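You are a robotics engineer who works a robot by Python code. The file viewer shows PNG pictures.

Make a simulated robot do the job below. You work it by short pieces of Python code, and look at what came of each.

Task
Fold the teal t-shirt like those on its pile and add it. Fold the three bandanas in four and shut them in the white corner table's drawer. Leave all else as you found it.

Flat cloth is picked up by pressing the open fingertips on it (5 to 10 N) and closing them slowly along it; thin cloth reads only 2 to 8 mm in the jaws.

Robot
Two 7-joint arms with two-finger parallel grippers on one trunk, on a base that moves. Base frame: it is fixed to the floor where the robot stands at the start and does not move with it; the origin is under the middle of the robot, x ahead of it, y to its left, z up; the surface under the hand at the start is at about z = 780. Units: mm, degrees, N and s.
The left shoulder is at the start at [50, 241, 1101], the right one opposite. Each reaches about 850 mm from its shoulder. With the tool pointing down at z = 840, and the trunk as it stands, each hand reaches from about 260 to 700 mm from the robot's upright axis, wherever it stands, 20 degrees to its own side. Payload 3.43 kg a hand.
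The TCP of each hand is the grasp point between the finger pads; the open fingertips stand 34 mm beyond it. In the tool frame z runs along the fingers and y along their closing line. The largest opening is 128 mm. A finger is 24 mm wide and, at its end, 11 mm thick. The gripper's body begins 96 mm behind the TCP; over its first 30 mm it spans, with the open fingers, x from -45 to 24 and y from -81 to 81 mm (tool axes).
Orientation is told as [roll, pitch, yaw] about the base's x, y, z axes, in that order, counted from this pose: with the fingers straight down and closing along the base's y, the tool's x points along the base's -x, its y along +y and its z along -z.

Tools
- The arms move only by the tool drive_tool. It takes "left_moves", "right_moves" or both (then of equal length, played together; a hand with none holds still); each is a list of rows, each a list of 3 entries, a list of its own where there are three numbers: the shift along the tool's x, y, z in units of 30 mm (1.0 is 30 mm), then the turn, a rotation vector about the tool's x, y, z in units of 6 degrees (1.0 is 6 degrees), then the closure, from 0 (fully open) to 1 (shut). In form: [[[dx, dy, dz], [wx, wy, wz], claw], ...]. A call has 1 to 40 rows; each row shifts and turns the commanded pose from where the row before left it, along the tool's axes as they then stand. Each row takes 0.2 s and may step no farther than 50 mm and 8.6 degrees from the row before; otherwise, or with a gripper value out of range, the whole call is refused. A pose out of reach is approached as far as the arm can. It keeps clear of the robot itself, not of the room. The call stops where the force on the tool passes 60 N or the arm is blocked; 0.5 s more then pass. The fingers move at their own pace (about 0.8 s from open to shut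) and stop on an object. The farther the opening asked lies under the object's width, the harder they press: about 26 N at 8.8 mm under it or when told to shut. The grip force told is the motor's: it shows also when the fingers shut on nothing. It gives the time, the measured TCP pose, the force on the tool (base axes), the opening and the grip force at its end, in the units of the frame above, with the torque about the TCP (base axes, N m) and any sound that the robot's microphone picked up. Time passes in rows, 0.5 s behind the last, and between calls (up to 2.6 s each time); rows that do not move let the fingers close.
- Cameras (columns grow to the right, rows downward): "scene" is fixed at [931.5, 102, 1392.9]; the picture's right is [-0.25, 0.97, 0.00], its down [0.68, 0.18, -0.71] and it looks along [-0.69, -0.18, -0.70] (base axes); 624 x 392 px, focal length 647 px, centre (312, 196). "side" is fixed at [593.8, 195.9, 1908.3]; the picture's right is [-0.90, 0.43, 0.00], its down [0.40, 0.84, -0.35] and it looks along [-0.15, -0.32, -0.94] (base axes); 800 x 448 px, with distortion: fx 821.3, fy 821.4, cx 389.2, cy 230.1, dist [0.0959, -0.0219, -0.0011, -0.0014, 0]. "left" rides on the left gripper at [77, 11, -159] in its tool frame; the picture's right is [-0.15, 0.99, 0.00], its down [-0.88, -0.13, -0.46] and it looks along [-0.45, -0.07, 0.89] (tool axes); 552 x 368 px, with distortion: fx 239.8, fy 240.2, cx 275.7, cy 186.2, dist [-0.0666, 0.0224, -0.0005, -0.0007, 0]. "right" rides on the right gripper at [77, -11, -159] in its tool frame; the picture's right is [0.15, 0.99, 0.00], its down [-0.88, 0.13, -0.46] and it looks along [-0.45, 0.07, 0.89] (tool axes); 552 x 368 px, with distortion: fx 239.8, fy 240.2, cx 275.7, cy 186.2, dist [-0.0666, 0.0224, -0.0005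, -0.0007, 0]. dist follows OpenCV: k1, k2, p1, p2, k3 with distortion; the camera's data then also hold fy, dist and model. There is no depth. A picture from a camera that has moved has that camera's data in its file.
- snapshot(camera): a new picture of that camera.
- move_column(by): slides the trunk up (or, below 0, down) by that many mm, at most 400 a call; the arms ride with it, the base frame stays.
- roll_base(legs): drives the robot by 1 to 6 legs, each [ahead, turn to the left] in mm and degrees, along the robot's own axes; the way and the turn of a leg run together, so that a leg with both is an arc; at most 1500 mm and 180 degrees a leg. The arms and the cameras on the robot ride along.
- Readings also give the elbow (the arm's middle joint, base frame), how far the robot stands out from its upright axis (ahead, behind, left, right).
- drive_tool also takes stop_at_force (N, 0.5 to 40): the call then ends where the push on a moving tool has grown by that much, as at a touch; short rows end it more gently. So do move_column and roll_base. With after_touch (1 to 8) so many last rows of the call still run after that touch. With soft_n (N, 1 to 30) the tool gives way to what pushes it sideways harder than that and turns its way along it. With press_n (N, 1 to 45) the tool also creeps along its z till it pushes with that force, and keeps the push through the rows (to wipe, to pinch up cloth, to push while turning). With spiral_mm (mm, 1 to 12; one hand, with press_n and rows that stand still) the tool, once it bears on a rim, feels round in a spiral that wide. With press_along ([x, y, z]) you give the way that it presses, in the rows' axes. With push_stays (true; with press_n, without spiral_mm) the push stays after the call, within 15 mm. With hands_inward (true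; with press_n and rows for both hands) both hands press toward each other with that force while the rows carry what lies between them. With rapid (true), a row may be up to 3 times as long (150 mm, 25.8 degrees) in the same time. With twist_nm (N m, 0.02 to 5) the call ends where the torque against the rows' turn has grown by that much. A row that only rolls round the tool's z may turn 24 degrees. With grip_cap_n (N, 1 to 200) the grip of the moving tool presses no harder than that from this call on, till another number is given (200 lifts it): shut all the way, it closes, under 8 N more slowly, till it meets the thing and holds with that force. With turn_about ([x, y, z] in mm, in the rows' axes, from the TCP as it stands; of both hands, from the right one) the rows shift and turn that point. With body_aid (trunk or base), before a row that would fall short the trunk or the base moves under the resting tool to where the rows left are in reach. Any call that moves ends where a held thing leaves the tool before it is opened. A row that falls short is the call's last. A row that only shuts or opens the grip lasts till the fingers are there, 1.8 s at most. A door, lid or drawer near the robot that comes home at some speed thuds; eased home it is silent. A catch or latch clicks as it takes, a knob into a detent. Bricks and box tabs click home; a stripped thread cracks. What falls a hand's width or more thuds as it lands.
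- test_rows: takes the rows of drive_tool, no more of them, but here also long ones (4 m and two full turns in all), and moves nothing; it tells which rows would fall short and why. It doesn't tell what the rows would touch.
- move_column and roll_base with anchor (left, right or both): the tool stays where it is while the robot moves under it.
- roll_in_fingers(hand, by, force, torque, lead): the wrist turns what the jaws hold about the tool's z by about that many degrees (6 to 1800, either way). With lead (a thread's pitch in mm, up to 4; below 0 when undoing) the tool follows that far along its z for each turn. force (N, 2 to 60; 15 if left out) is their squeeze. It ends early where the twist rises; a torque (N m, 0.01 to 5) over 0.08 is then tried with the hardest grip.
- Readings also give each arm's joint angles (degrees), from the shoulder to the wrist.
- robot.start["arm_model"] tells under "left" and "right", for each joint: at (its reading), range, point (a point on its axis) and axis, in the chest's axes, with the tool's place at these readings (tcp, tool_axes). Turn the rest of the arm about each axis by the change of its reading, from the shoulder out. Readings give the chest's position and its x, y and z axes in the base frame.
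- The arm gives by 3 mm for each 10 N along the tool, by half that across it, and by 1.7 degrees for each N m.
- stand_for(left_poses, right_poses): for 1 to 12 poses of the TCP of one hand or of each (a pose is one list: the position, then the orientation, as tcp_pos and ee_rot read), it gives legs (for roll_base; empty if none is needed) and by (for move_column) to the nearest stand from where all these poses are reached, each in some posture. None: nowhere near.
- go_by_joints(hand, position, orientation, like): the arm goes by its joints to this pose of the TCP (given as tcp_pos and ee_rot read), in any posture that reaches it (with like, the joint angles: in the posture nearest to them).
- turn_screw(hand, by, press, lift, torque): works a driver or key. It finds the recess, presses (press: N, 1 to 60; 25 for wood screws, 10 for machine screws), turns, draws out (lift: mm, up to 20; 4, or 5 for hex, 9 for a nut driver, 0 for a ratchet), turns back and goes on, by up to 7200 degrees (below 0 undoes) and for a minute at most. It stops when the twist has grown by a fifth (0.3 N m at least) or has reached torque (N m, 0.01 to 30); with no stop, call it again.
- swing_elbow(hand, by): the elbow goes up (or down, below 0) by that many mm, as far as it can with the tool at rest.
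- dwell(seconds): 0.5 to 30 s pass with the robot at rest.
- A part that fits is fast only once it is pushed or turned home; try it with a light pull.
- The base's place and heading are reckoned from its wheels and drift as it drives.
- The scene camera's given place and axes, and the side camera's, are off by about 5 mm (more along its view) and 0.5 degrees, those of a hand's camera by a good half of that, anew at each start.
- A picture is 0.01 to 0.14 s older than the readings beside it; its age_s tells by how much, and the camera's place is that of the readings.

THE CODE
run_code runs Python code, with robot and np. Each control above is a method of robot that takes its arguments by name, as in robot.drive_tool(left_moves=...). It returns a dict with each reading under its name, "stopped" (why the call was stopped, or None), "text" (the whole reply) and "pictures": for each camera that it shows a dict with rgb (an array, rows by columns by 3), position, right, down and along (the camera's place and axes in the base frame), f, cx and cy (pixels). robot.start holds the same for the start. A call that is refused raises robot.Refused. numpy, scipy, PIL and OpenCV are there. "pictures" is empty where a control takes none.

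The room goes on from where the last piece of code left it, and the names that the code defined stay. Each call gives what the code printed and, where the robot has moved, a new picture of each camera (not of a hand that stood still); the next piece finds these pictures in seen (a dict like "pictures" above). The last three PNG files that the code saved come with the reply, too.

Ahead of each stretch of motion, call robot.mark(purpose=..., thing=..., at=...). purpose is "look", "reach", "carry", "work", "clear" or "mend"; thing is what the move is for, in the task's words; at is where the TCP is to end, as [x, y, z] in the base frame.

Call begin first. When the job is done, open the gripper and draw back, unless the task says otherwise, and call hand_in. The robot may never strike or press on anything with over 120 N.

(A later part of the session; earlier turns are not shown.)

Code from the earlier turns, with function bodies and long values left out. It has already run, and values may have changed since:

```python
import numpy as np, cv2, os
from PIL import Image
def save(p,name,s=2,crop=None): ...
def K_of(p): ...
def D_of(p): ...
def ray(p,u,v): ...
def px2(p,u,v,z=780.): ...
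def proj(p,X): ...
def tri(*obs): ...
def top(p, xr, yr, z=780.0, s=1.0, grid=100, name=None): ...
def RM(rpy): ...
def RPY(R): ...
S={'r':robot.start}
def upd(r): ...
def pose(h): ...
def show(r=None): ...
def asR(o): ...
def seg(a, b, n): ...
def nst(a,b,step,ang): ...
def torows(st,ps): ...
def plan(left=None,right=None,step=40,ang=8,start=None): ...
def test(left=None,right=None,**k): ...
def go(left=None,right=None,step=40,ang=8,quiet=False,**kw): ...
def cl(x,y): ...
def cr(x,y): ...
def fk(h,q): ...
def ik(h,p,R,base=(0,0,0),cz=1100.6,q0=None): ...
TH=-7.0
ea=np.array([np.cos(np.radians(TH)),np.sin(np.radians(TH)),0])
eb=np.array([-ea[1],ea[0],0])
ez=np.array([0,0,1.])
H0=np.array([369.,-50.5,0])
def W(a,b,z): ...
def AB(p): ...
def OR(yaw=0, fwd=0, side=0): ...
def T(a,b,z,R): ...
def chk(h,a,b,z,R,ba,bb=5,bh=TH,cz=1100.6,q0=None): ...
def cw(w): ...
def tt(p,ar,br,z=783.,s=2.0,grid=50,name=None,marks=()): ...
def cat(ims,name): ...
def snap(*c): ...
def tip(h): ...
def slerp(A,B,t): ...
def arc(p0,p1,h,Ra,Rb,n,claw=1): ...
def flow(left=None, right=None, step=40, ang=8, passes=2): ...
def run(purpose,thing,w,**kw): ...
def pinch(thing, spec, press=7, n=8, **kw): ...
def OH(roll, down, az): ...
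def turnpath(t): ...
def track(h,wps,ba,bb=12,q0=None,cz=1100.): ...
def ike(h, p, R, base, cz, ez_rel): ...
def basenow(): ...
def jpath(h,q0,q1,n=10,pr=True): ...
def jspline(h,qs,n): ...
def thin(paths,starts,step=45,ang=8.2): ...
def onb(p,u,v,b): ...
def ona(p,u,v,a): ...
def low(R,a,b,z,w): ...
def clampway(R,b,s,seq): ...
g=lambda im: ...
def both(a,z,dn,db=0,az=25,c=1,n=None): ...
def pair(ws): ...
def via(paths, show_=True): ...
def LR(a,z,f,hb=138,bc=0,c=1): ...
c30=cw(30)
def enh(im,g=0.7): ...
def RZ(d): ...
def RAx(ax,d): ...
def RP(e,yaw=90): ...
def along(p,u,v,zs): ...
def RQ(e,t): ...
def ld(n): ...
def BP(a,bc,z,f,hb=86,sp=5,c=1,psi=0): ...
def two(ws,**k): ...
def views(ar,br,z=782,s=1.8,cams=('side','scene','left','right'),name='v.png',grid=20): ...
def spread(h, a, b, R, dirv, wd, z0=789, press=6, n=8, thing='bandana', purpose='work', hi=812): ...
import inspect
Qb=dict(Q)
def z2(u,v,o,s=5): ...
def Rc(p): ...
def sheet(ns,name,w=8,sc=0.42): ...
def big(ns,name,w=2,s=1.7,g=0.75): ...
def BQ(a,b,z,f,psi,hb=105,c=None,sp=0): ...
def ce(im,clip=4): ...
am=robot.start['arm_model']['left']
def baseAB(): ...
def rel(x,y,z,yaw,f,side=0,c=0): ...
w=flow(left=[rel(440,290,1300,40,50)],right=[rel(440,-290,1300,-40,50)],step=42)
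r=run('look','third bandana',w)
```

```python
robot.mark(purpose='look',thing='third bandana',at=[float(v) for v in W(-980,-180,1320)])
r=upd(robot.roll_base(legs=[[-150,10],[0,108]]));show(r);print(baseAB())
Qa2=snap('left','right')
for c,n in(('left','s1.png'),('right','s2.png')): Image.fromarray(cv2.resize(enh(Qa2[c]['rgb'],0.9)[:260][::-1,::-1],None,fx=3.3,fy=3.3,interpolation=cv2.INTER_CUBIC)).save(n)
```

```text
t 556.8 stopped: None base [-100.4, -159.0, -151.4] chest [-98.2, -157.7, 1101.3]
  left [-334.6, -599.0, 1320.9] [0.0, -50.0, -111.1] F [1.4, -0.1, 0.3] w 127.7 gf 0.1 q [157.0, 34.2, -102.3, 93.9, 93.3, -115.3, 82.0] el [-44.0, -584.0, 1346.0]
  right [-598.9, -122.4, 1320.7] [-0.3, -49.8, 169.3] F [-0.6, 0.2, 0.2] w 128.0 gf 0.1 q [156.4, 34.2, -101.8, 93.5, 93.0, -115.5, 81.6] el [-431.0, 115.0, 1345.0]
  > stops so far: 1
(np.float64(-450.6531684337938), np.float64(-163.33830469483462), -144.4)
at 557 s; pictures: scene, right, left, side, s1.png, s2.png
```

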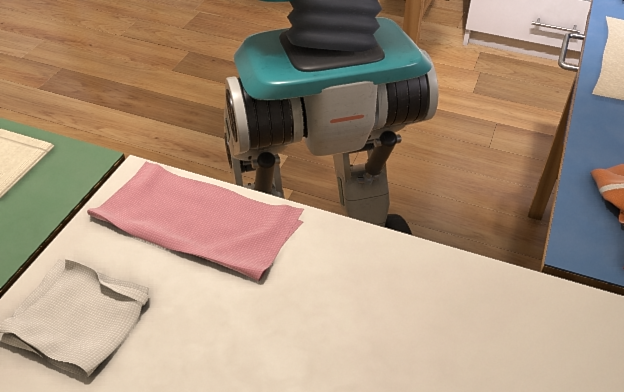

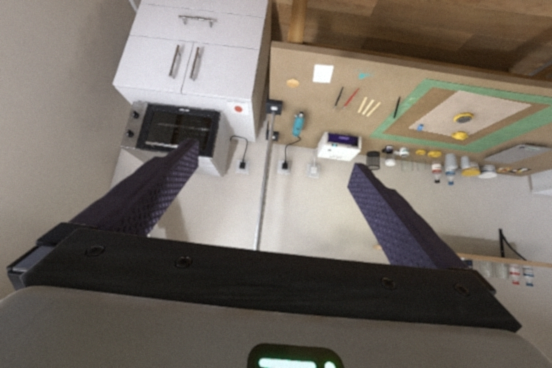

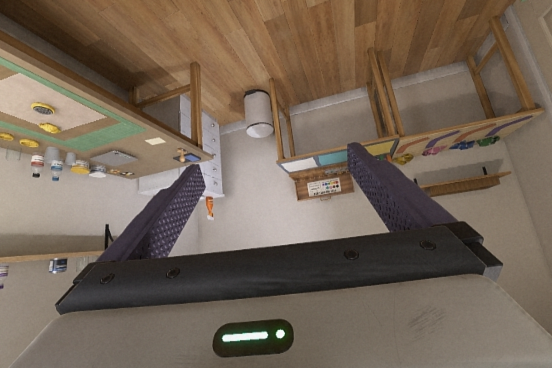

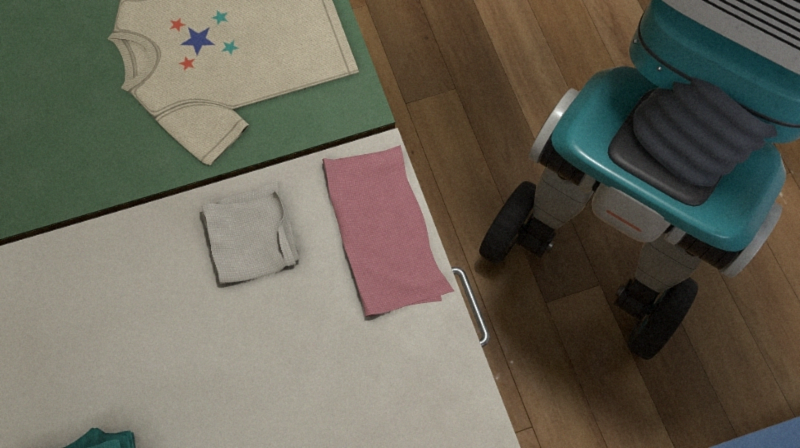

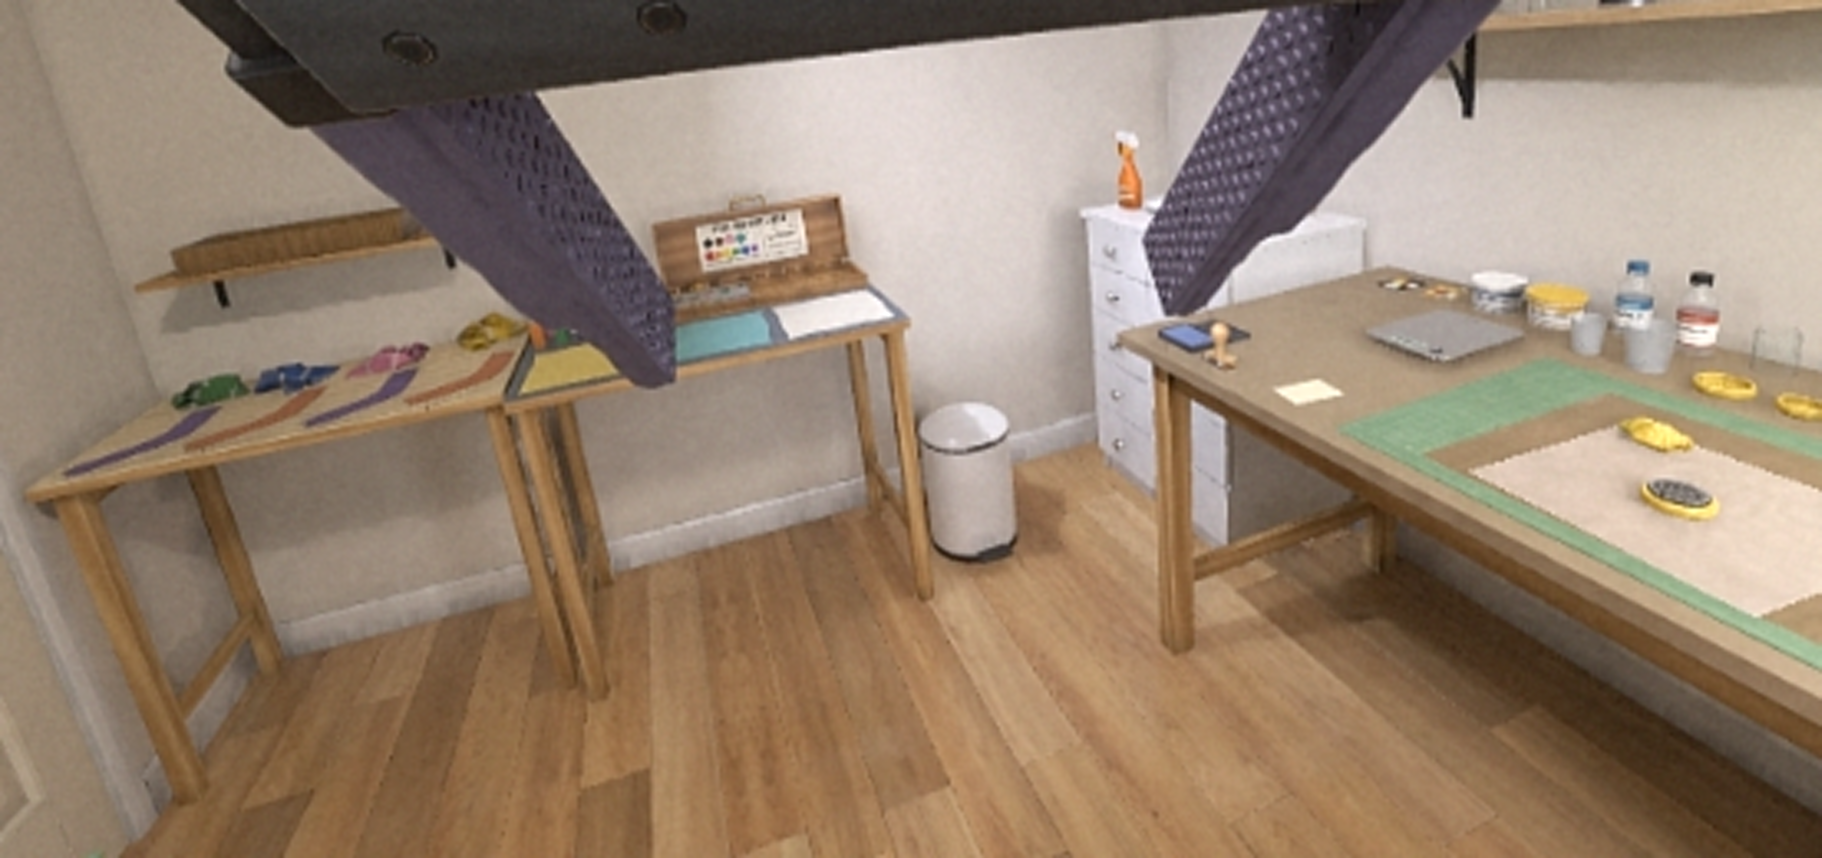

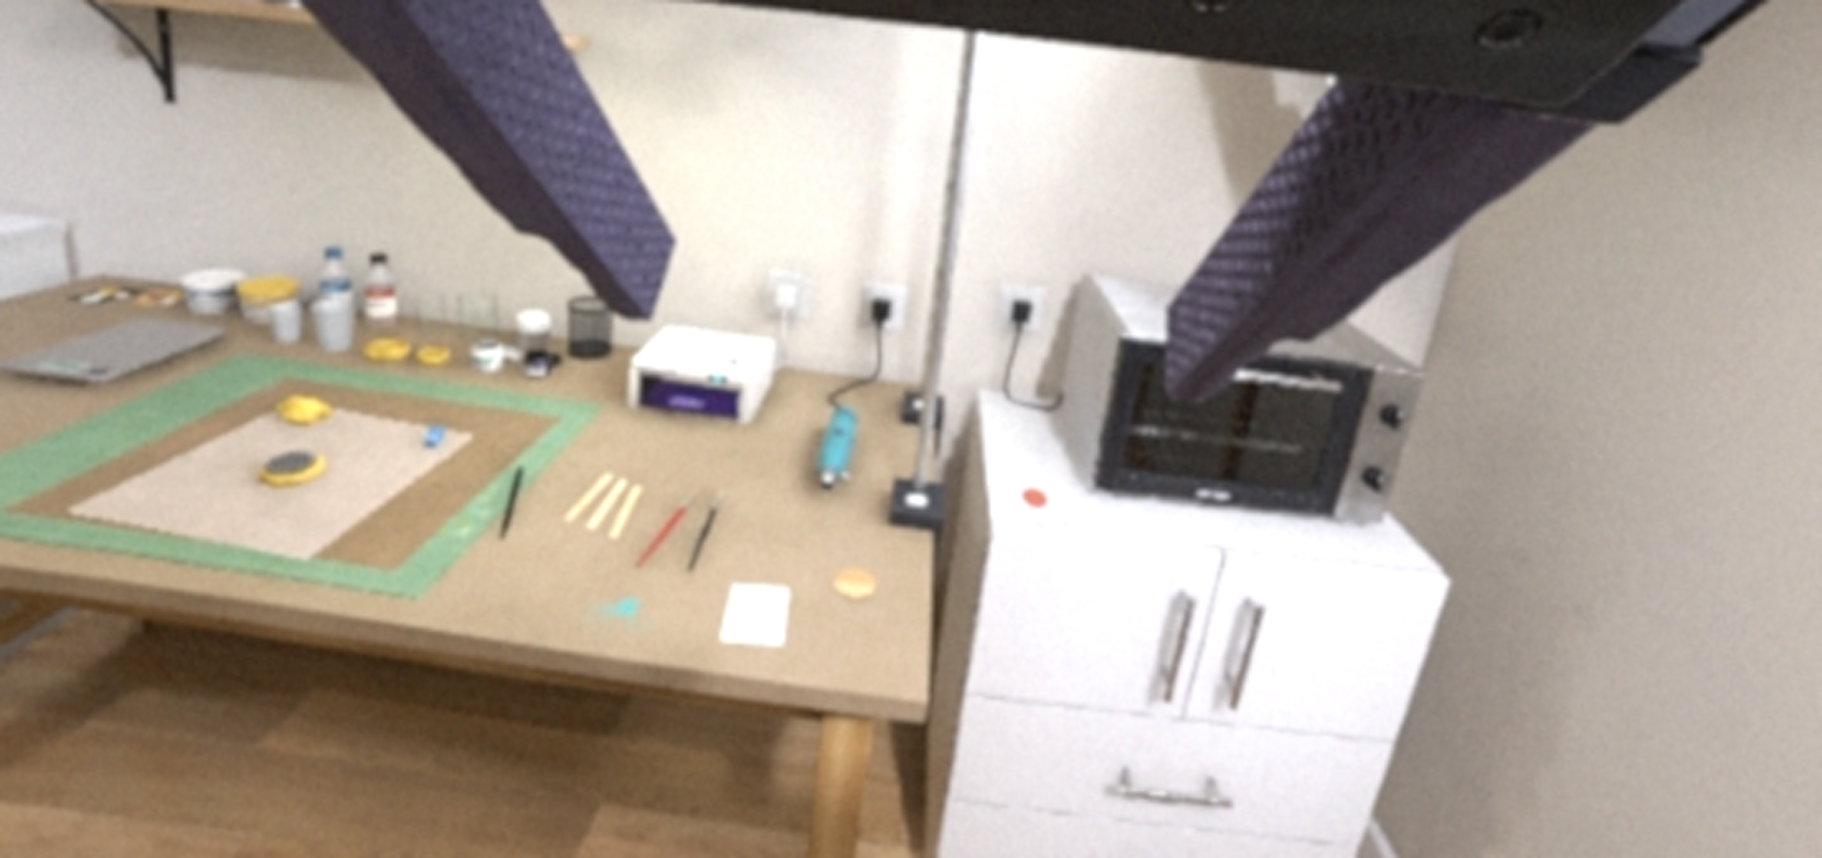

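```python
La,Ra=Qa2['left'],Qa2['right']
def un(u,v,s=3.3): return (551-((u+0.5)/s-0.5),259-((v+0.5)/s-0.5))
for nm,u,v in (('far table right leg',925,598),('far table left leg',598,698),('ribbon table right leg',570,685),('ribbon table left leg',190,802),('back leg',268,672),('bin',975,562),('craft leg',1178,652),('chest',1105,458),('wall',1000,468),('wall',600,572)):
    print(nm,AB(px2(La,*un(u,v),0)).round())
for nm,u,v in (('far table R corner',908,320),('far table L corner',503,402),('ribbon L corner',27,495),('craft corner',1118,333)):
    print(nm,along(La,*un(u,v),[720,750,780,810]))
im=tt(La,(-1400,700),(-3200,-1900),780,0.8,grid=100)
Image.fromarray(enh(im,0.9)).save('s3.png')
Image.fromarray(cv2.resize(La['rgb'][125:205,265:400][::-1,::-1],None,fx=12,fy=12,interpolation=cv2.INTER_CUBIC)).save('s4.png')
```

```text
far table right leg [-1063. -2175.     0.]
far table left leg [ -243. -2194.     0.]
ribbon table right leg [ -176. -2270.     0.]
ribbon table left leg [  611. -2276.     0.]
back leg [  619. -2684.     0.]
bin [-1239. -2250.     0.]
craft leg [-1509. -1723.     0.]
chest [-1847. -2546.     0.]
wall [-1519. -2671.     0.]
wall [ -234. -2727.     0.]
far table R corner [[-1141.0, -2284.0, 720.0], [-1115.0, -2200.0, 750.0], [-1089.0, -2115.0, 780.0], [-1063.0, -2031.0, 810.0]]
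far table L corner [[-180.0, -2333.0, 720.0], [-199.0, -2246.0, 750.0], [-217.0, -2160.0, 780.0], [-236.0, -2073.0, 810.0]]
ribbon L corner [[745.0, -2398.0, 720.0], [684.0, -2309.0, 750.0], [622.0, -2219.0, 780.0], [561.0, -2129.0, 810.0]]
craft corner [[-1502.0, -1896.0, 720.0], [-1459.0, -1830.0, 750.0], [-1416.0, -1763.0, 780.0], [-1373.0, -1697.0, 810.0]]
at 557 s; pictures: s3.png, s4.png
```

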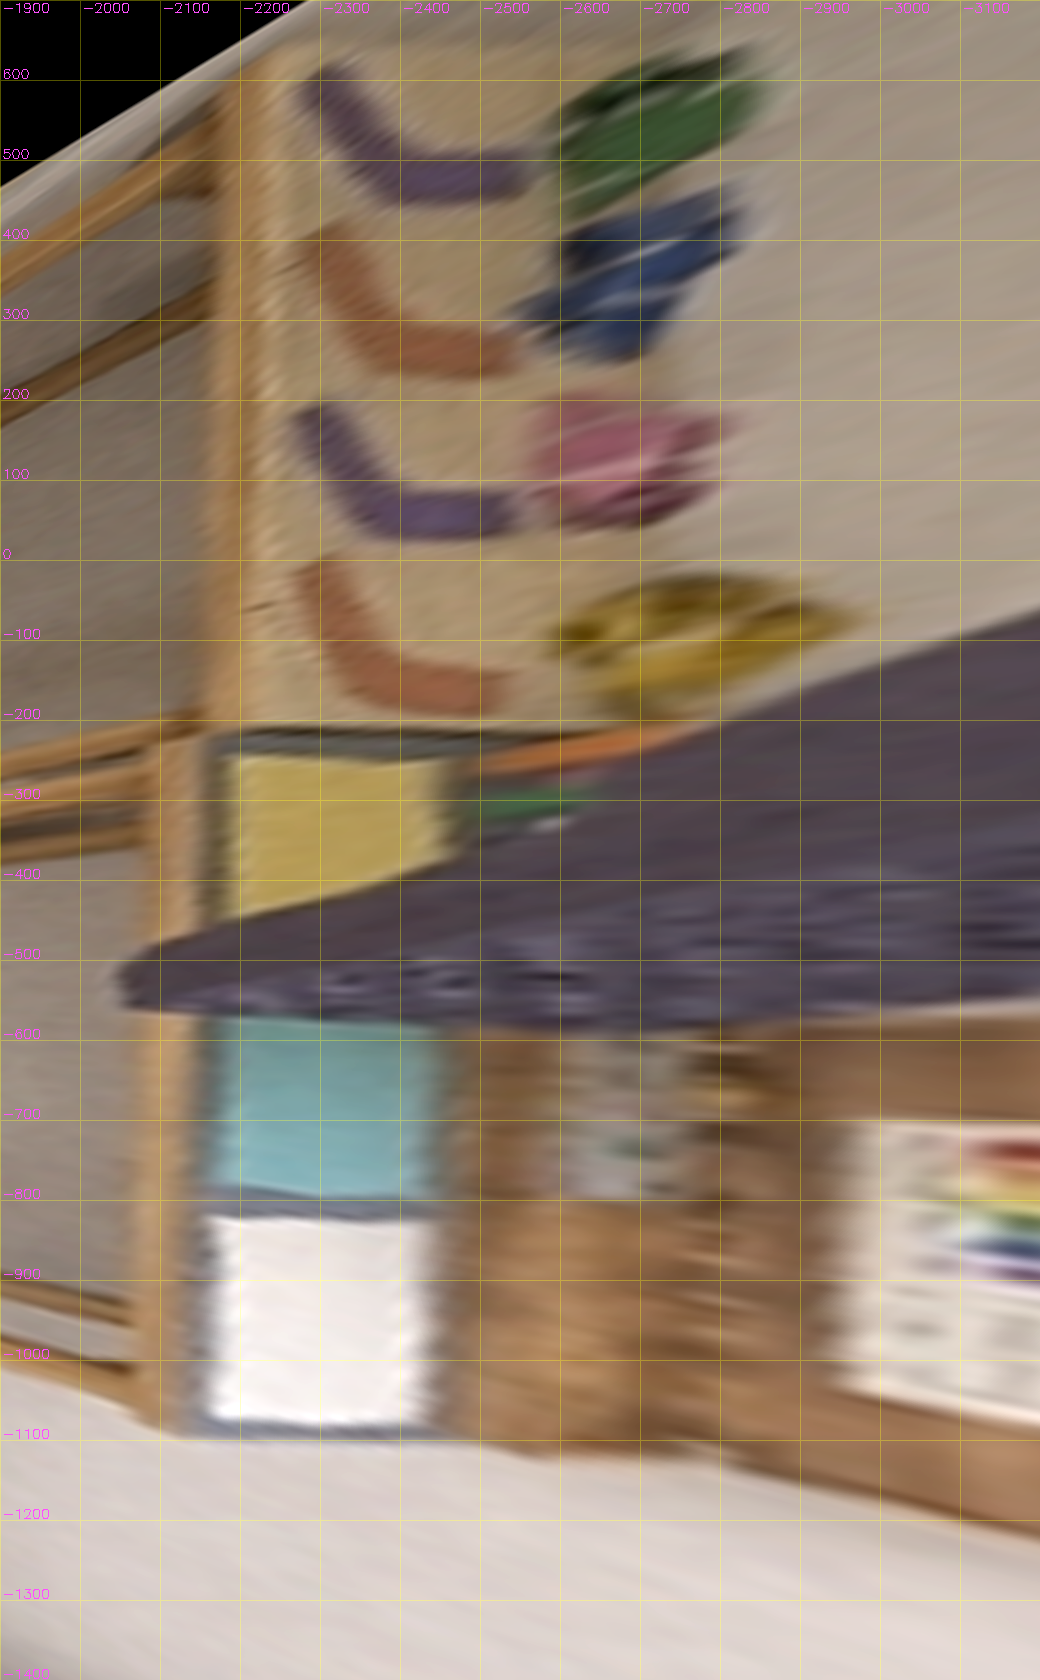

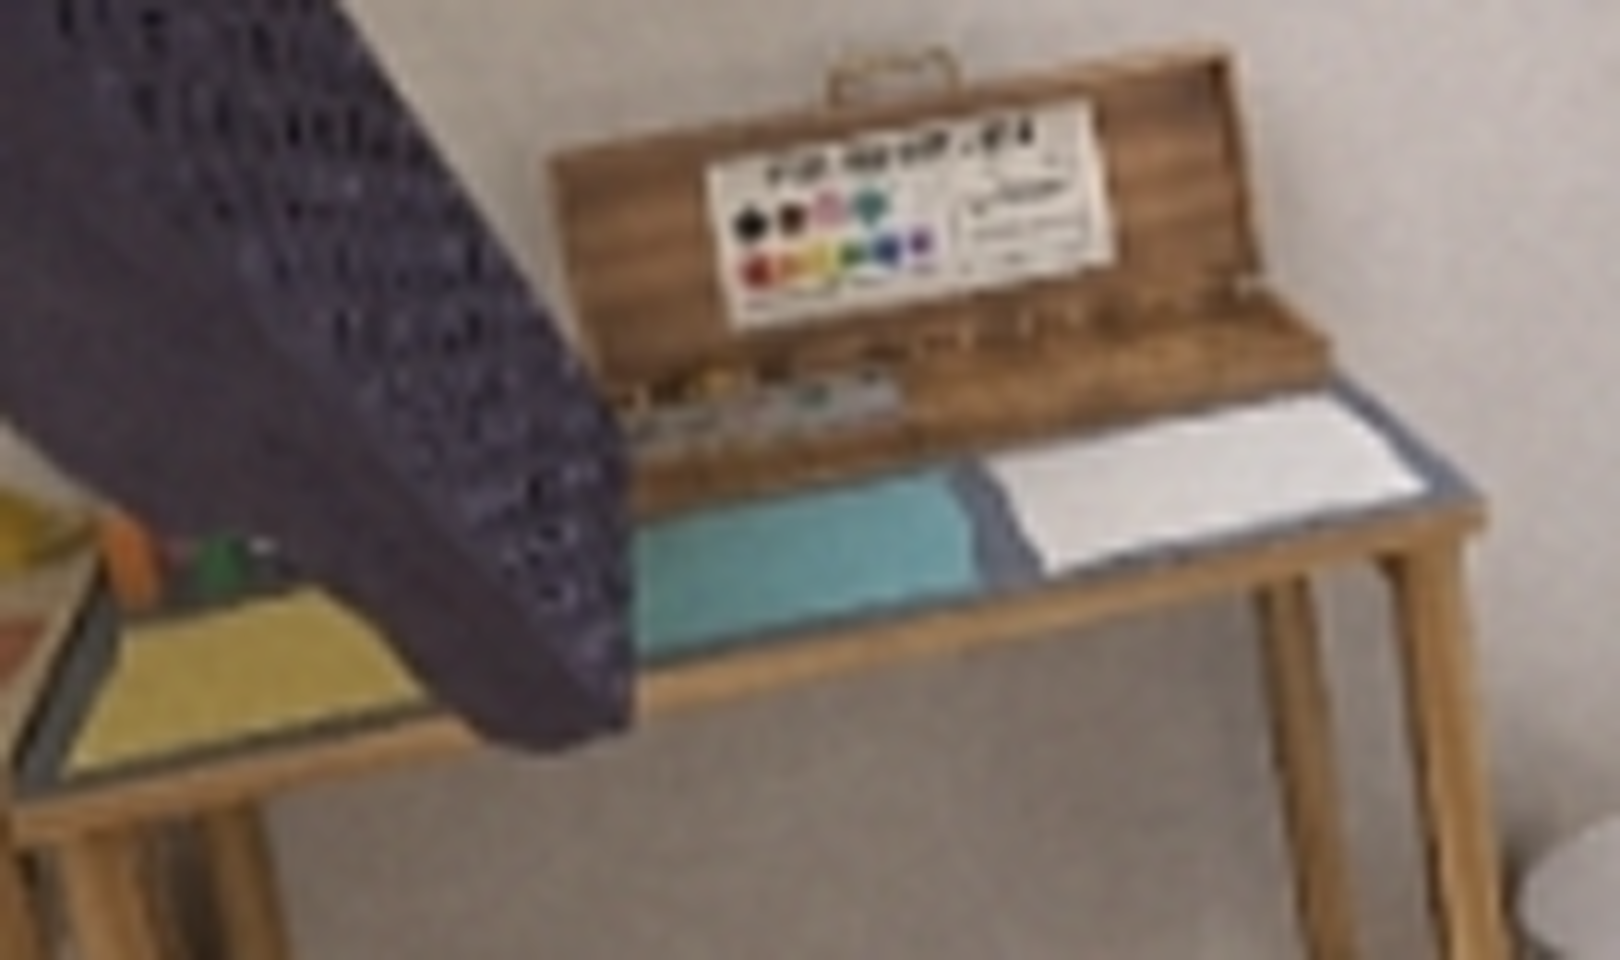

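```python
w=flow(left=[rel(410,150,930,8,24,c=c30)],right=[rel(410,-150,930,-8,24,c=c30)],step=42)
r=run('reach','bandanas on the far table',w)
def legs_to(a,b,hd,turn_end=True):
    a0,b0,h=baseAB();d=np.hypot(a-a0,b-b0);th=np.degrees(np.arctan2(b-b0,a-a0));wrap=lambda x:(x+180)%360-180
    e=wrap(hd-th);t1=wrap(th-e-h);L=d*(np.radians(e)/np.sin(np.radians(e)) if abs(e)>0.1 else 1)
    n=int(np.ceil(L/1450));return [[0,float(t1)]]+[[float(L/n),float(2*e/n)]]*n
lg=legs_to(-660,-1700,-90);print(lg)
```

```text
t 559.8 stopped: None base [-100.4, -159.0, -151.4] chest [-98.1, -157.7, 1101.8]
  left [-375.6, -477.5, 961.6] [0.1, -23.9, -143.3] F [-0.7, 0.8, 1.0] w 29.8 gf 0.2 q [124.7, 39.6, -108.6, 132.0, 88.7, -79.1, 98.3] el [-122.0, -655.0, 1239.0]
  right [-517.2, -216.9, 960.8] [-0.2, -24.2, -159.2] F [-1.7, 1.7, 0.0] w 30.4 gf 0.1 q [124.2, 40.3, -108.2, 132.7, 88.1, -79.7, 98.7] el [-531.0, 92.0, 1237.0]
  > left joints allow a turn about the tool's z of: [270.0, -70.0]
  > right joints allow a turn about the tool's z of: [70.0, -270.0]
  > stops so far: 1
tips [-696.9 -524.1  930.5] [-871.7 -279.6  929.8]
[[0, 38.87701480197953], [777.8175819514232, 7.761492599010239], [777.8175819514232, 7.761492599010239]]
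at 560 s; pictures: scene, right, left, side
```

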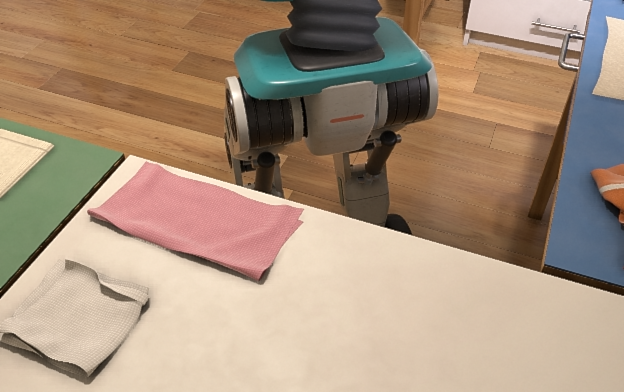

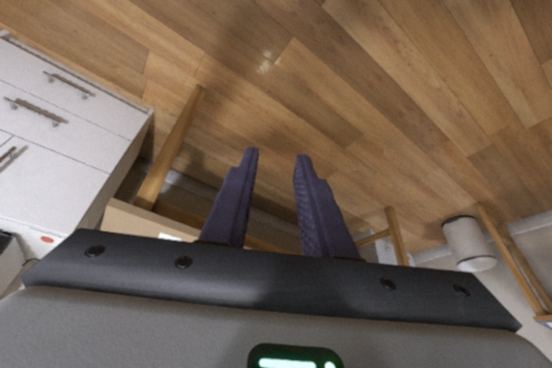

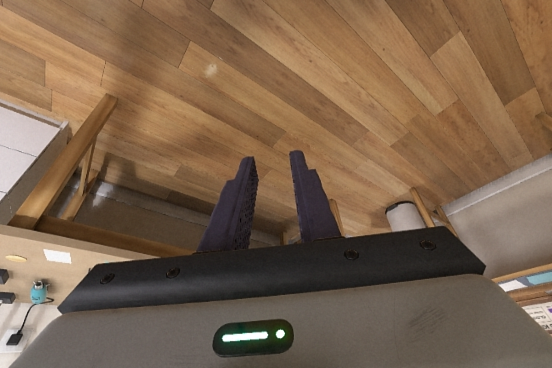

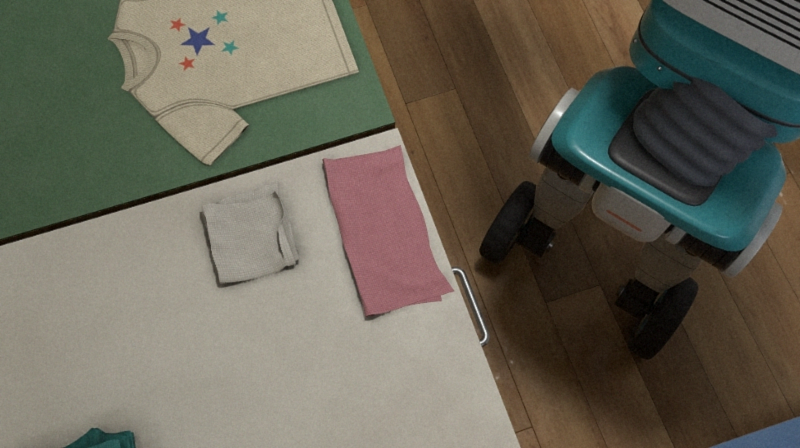

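```python
robot.mark(purpose='reach',thing='bandanas on the far table',at=[float(v) for v in W(-803,-2110,960)])
r=upd(robot.roll_base(legs=[[200,46],[1375,8.4]]));show(r);print(baseAB(),tip('left'),tip('right'))
Q=snap('side','scene','left','right')
for c,n in(('left','s1.png'),('right','s2.png')): Image.fromarray(cv2.resize(Q[c]['rgb'][:260][::-1,::-1],None,fx=3.3,fy=3.3,interpolation=cv2.INTER_CUBIC)).save(n)
```

```text
t 568.7 stopped: None base [-469.1, -1632.7, -96.3] chest [-469.3, -1634.1, 1101.8]
  left [-367.7, -2045.3, 961.7] [0.1, -23.9, -88.5] F [-0.2, -0.4, 0.0] w 29.8 gf 0.1 q [124.6, 39.7, -108.5, 132.0, 88.7, -79.2, 98.3] el [-76.0, -1940.0, 1239.0]
  right [-662.3, -2011.2, 961.3] [-0.2, -24.2, -104.5] F [-1.2, 0.4, -1.0] w 30.4 gf 0.2 q [124.2, 40.3, -108.1, 132.6, 88.1, -79.8, 98.6] el [-923.0, -1844.0, 1237.0]
  > stops so far: 1
(np.float64(-639.0591467045286), np.float64(-1673.9591563157326), -89.3) [ -486.  -2083.3   930.6] [ -786.6 -2085.6   930.3]
at 569 s; pictures: scene, right, left, side, s1.png, s2.png
```

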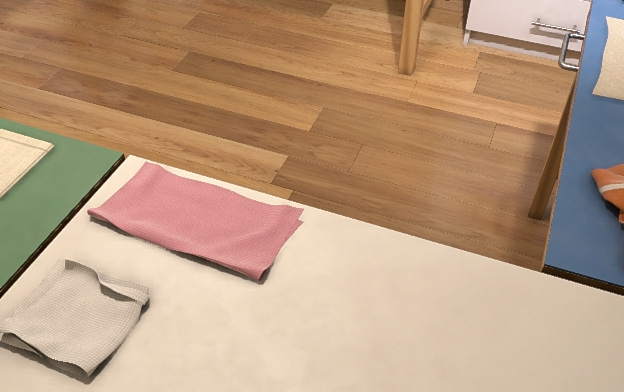

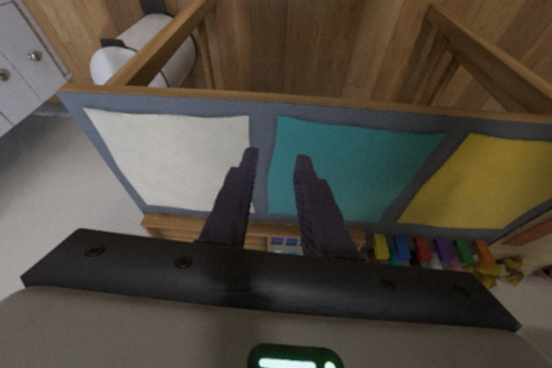

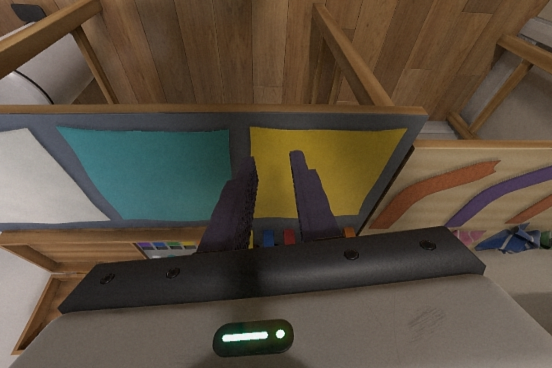

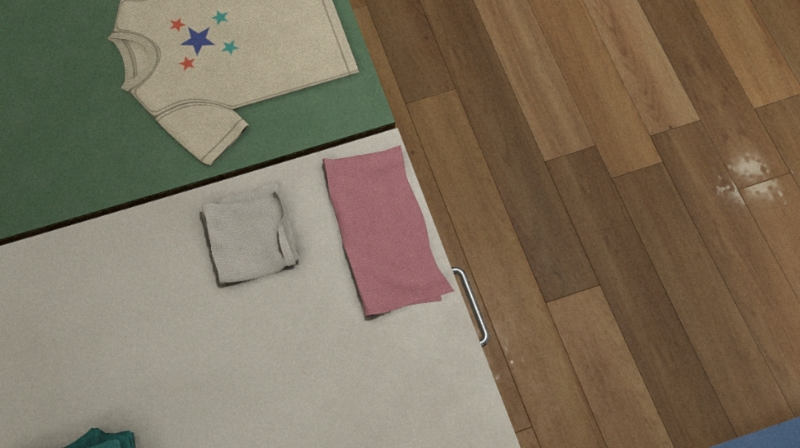

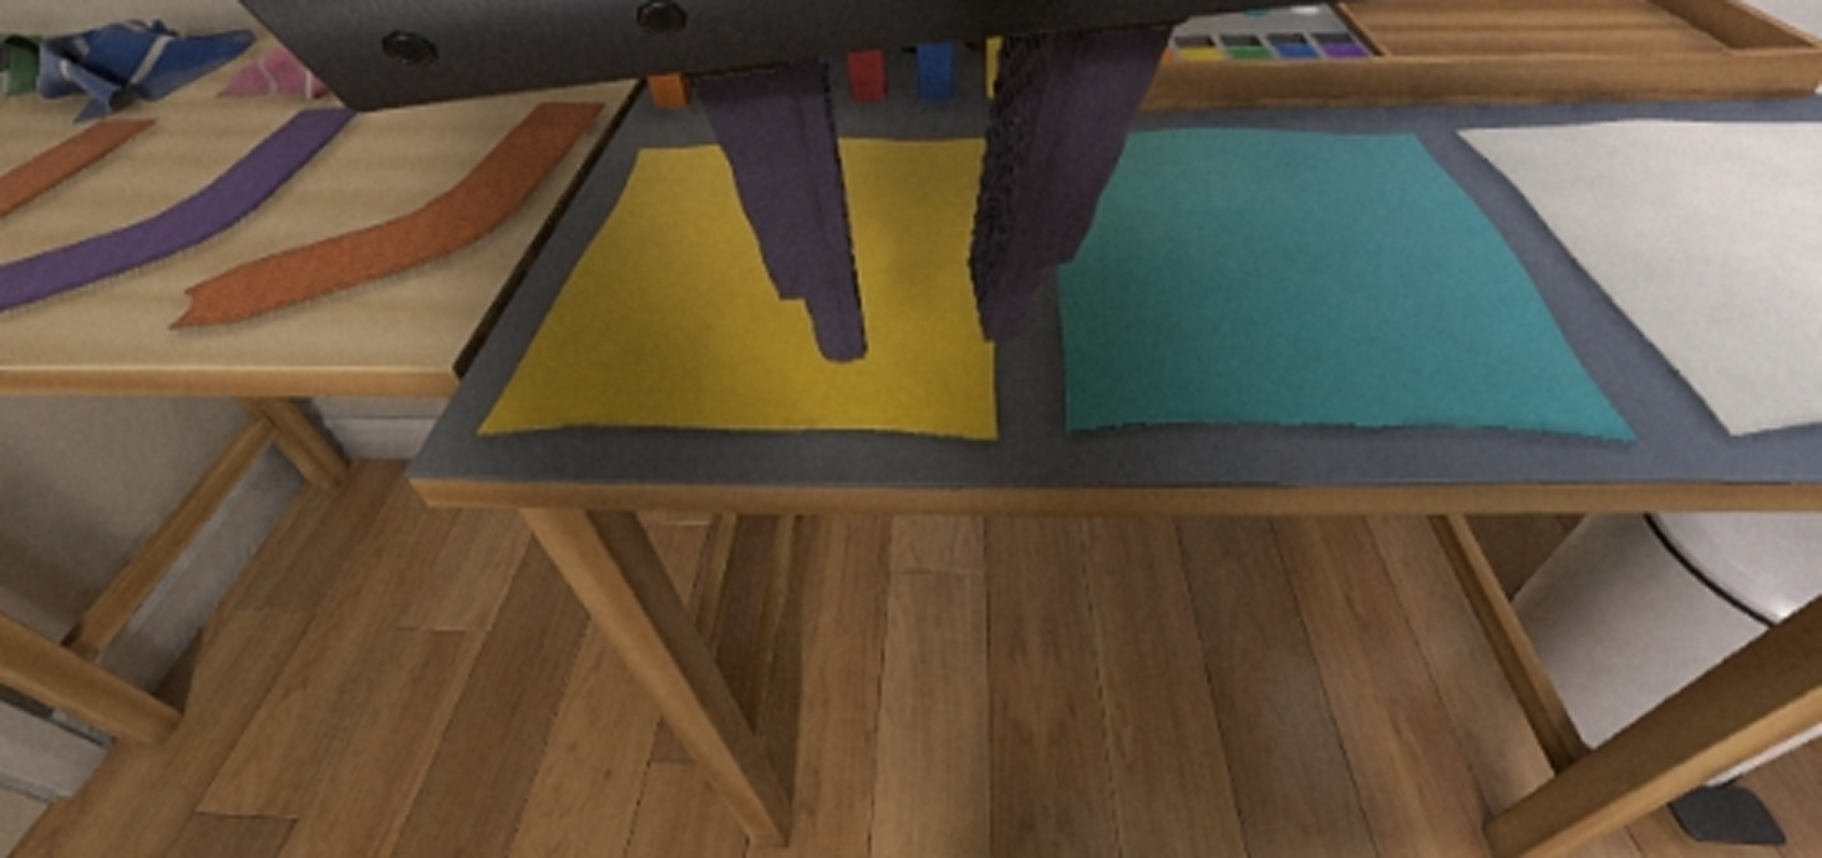

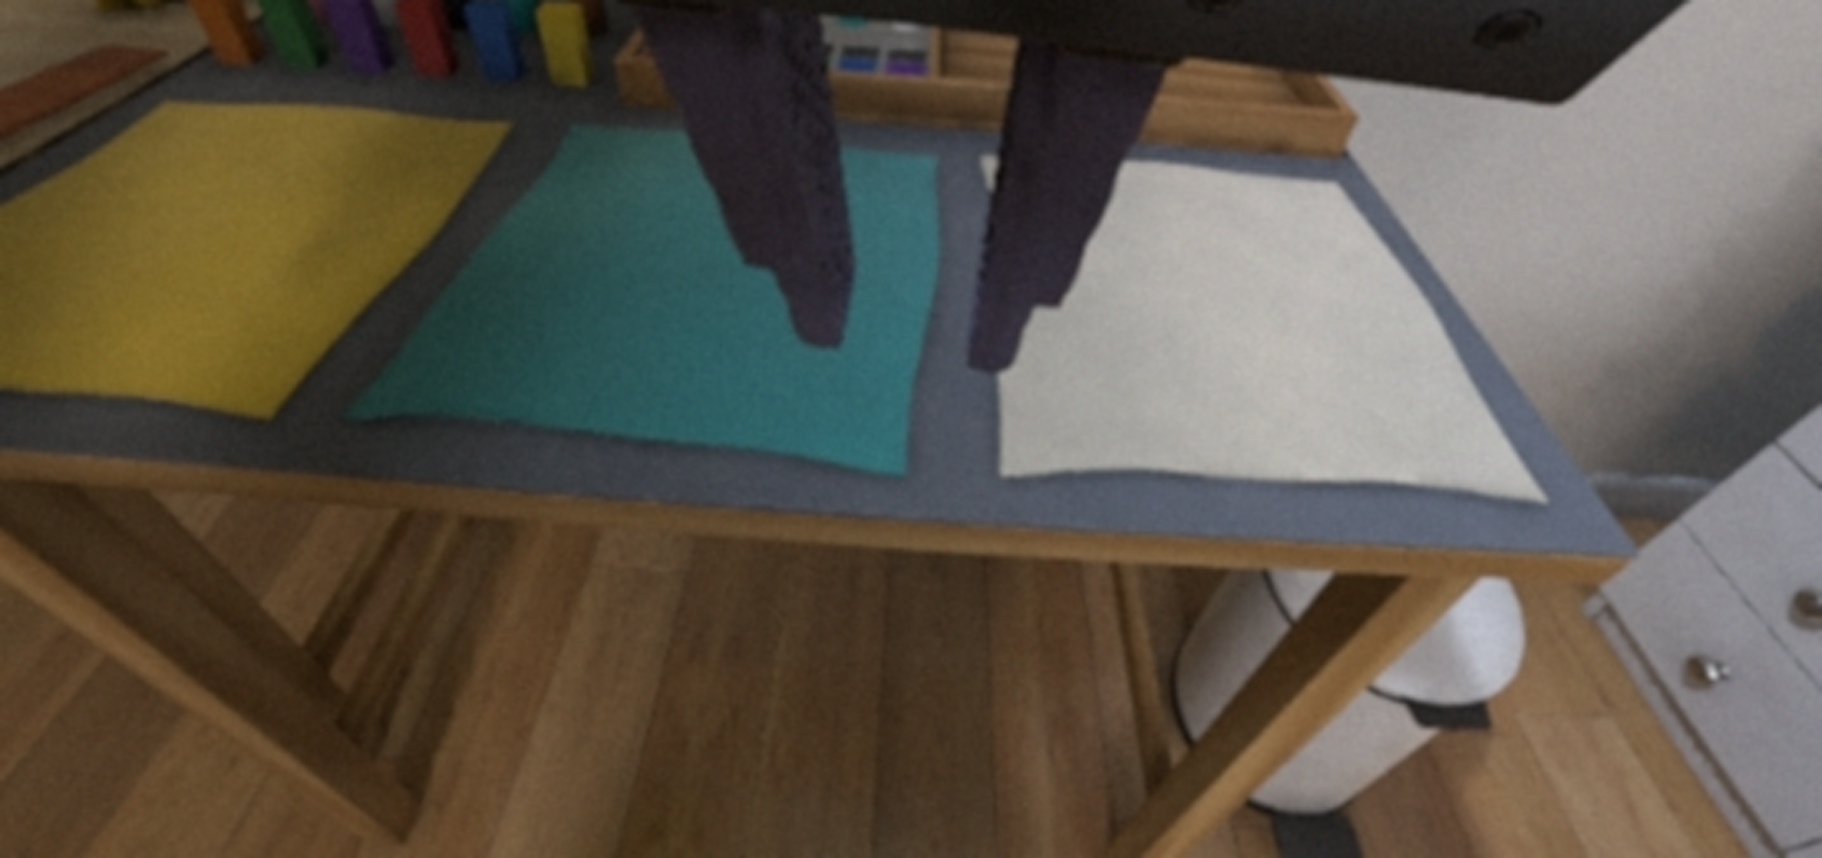

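```python
def avg(c,n=8):
    ps=[snap(c)[c] for _ in range(n)];p=dict(ps[-1]);st_=np.array([q['rgb'] for q in ps],float);print(c,'noise',st_.std(0).mean());p['rgb']=st_.mean(0).round().astype(np.uint8);return p
Lf,Rf=avg('left'),avg('right')
def hp(im,k=6):
    x=im.astype(np.float32);return np.clip(cv2.GaussianBlur(x,(0,0),4)+(x-cv2.GaussianBlur(x,(0,0),4))*k,0,255).astype(np.uint8)
def zz(im,c,s): return cv2.resize(im[c[1]:c[3],c[0]:c[2]],None,fx=s,fy=s,interpolation=cv2.INTER_CUBIC)
Image.fromarray(np.vstack([zz(hp(Lf['rgb'],4),(0,110,420,235),4),np.hstack([zz(hp(ld('617_left')['rgb'],4),(270,40,480,165),4),zz(hp(Qb['left']['rgb'],4),(70,75,280,200),4)])])).save('s3.png')
pts={'Y_nL':((478,435),None),'Y_nR':((997,440),(272,417)),'T_nL':((1066,432),(345,416)),'T_nR':((1637,440),(907,473)),'W_nL':((1730,436),(1001,478)),'T_fR':((1417,135),(938,157)),'W_fL':((1456,131),(980,156)),'Y_fL':((638,151),(160,102))}
for k,(pl,pr) in pts.items():
    if pr: X,e=tri((Lf,*un(*pl)),(Rf,*un(*pr)));print(k,AB(X),np.round(e,1))
```

```text
left noise 3.7952374404847546
right noise 4.147585215511023
Y_nR [ -514.6 -2147.2   788.9] [0.5 0.5]
T_nL [ -545.3 -2150.6   788.3] [0.7 0.7]
T_nR [ -794.7 -2140.8   781.1] [0.4 0.4]
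W_nL [ -836.3 -2141.5   779.8] [0.9 0.9]
T_fR [ -813.6 -2386.5   785.2] [0.9 0.9]
W_fL [ -842.4 -2390.6   784.9] [1.2 1.2]
Y_fL [ -284.4 -2391.1   795.7] [0.6 0.6]
at 569 s; pictures: s3.png
```

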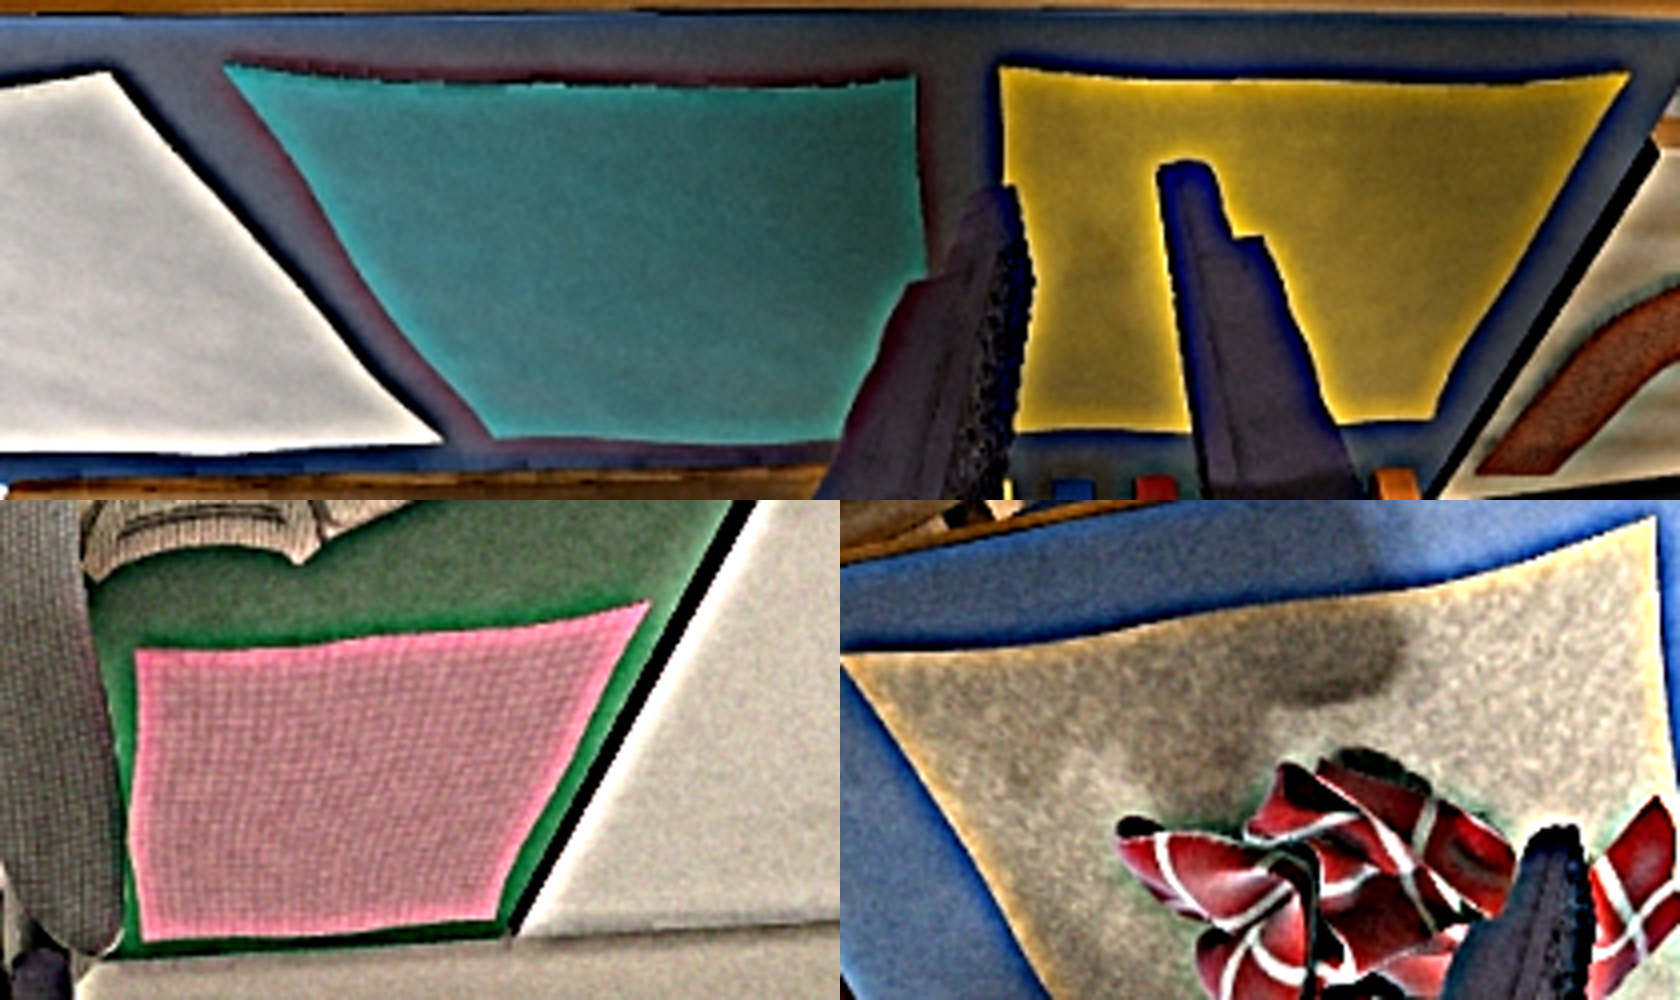

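```python
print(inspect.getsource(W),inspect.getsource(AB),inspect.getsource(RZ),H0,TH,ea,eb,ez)
FR={'white':(H0.copy(),TH)}
def frame(n):
    global H0,TH,ea,eb
    H0,TH=FR[n][0].copy(),FR[n][1];t=np.radians(TH);ea=np.array([np.cos(t),np.sin(t),0]);eb=np.array([-np.sin(t),np.cos(t),0])
E=np.array([px2(Lf,*un(410,478),780),px2(Lf,*un(1000,480),780),px2(Lf,*un(1820,484),780),px2(Rf,*un(2,452),780),px2(Rf,*un(900,517),780),px2(Rf,*un(1635,553),780)])
print([AB(e).round(1).tolist() for e in E])
d=E[0]-E[5];ang=np.degrees(np.arctan2(d[1],d[0]))-90;mid=(E[0]+E[5])/2;mid[2]=0
FR['far']=(mid,ang);frame('far');print(FR['far'],baseAB(),[AB(e).round(1).tolist() for e in E])
cat([tt(Lf,(-40,340),(-250,470),782,1.3,grid=50),tt(Rf,(-40,340),(-470,250),782,1.3,grid=50)],'s1.png')
for k,(pl,pr) in dict(pts,W_nR=(None,(1546,502))).items():
    print(k,AB(px2(Lf,*un(*pl),782)) if pl else None,AB(px2(Rf,*un(*pr),782)) if pr else None)
```

```text
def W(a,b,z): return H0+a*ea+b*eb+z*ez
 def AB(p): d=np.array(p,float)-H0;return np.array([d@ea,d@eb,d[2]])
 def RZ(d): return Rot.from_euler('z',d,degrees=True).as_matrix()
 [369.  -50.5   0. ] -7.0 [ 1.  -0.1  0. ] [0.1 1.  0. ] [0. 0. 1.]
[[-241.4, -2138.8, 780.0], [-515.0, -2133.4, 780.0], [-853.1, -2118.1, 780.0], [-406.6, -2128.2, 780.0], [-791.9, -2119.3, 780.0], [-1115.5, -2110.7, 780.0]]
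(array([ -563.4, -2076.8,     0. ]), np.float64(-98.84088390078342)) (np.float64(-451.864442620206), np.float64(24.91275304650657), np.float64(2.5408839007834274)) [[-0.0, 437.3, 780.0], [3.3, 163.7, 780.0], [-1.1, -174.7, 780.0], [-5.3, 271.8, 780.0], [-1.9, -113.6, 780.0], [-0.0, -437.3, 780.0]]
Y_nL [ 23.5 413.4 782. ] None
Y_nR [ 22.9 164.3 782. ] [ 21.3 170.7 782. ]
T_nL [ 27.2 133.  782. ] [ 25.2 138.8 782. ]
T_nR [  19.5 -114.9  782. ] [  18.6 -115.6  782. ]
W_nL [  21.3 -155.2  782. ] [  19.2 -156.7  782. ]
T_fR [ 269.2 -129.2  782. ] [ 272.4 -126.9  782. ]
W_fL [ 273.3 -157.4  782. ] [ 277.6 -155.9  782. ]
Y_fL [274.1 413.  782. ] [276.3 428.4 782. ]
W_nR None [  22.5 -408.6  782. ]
at 569 s; pictures: s1.png
```

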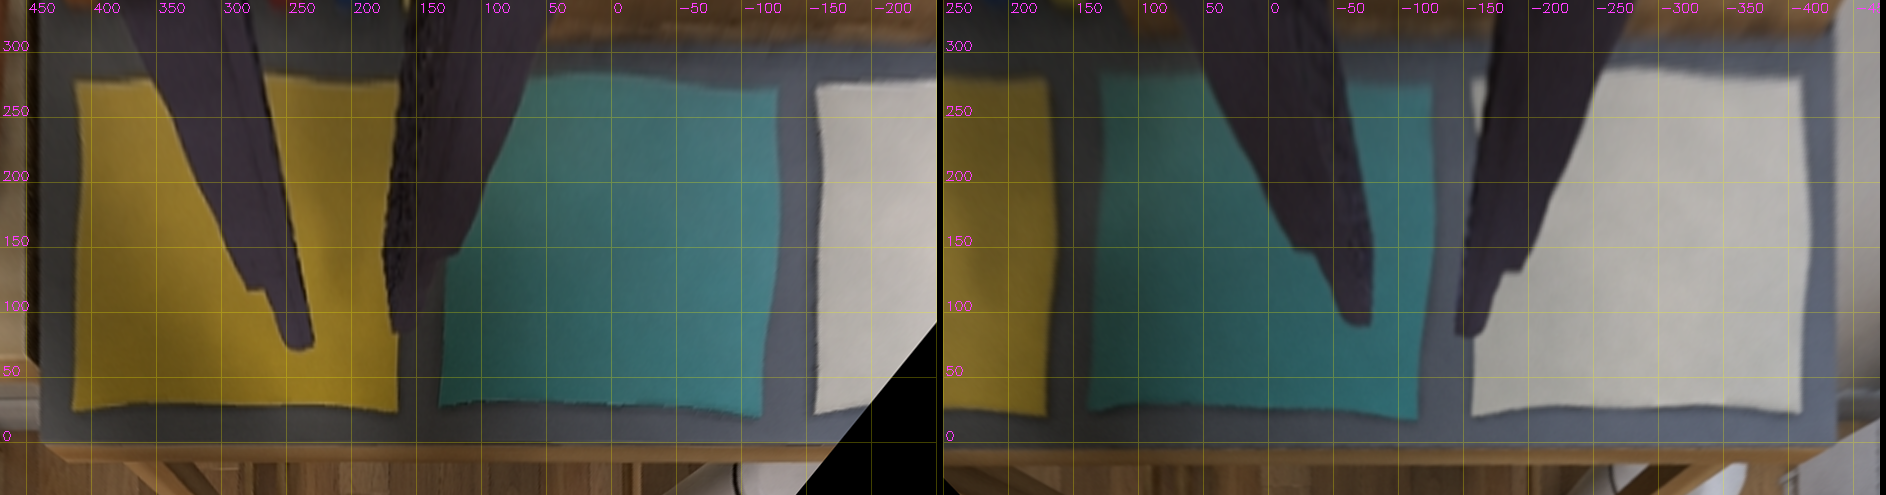

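```python
Rp=RZ(-1.5)@OR(0,15)
spec={'left':(50,106.5,793,Rp,-14*eb),'right':(43,-90,793,Rp,14*eb)}
m=plan(**{h:[(T(*s[:3],s[3]),s[3],None)] for h,s in spec.items()},step=20);print(robot.test_rows(**m)['text'][:300])
r=pinch('turquoise bandana',spec,press=7,n=9)
```

```text
every row is in reach
t 574.7 stopped: None base [-469.2, -1632.8, -96.3] chest [-469.0, -1633.2, 1102.8]
  left [-476.8, -2134.8, 815.8] [0.4, -14.8, -100.6] F [4.4, 1.4, 7.3] w 0.0 gf 19.5 q [99.9, 17.8, -113.1, 96.2, 82.3, -65.6, 77.0] el [-192.0, -2015.0, 1147.0]
  right [-644.7, -2102.0, 815.7] [-0.5, -15.0, -100.3] F [-5.4, 3.3, 7.1] w 0.0 gf 20.3 q [101.9, 29.5, -115.6, 105.9, 79.0, -66.3, 83.4] el [-881.0, -1915.0, 1152.0]
  > left joints allow a turn about the tool's z of: [250.0, -100.0]
  > right joints allow a turn about the tool's z of: [90.0, -250.0]
  > stops so far: 1
tips [ 52.7  94.4 782.9] [ 46.2 -77.  782.9]
at 575 s; pictures: scene, right, left, side
```

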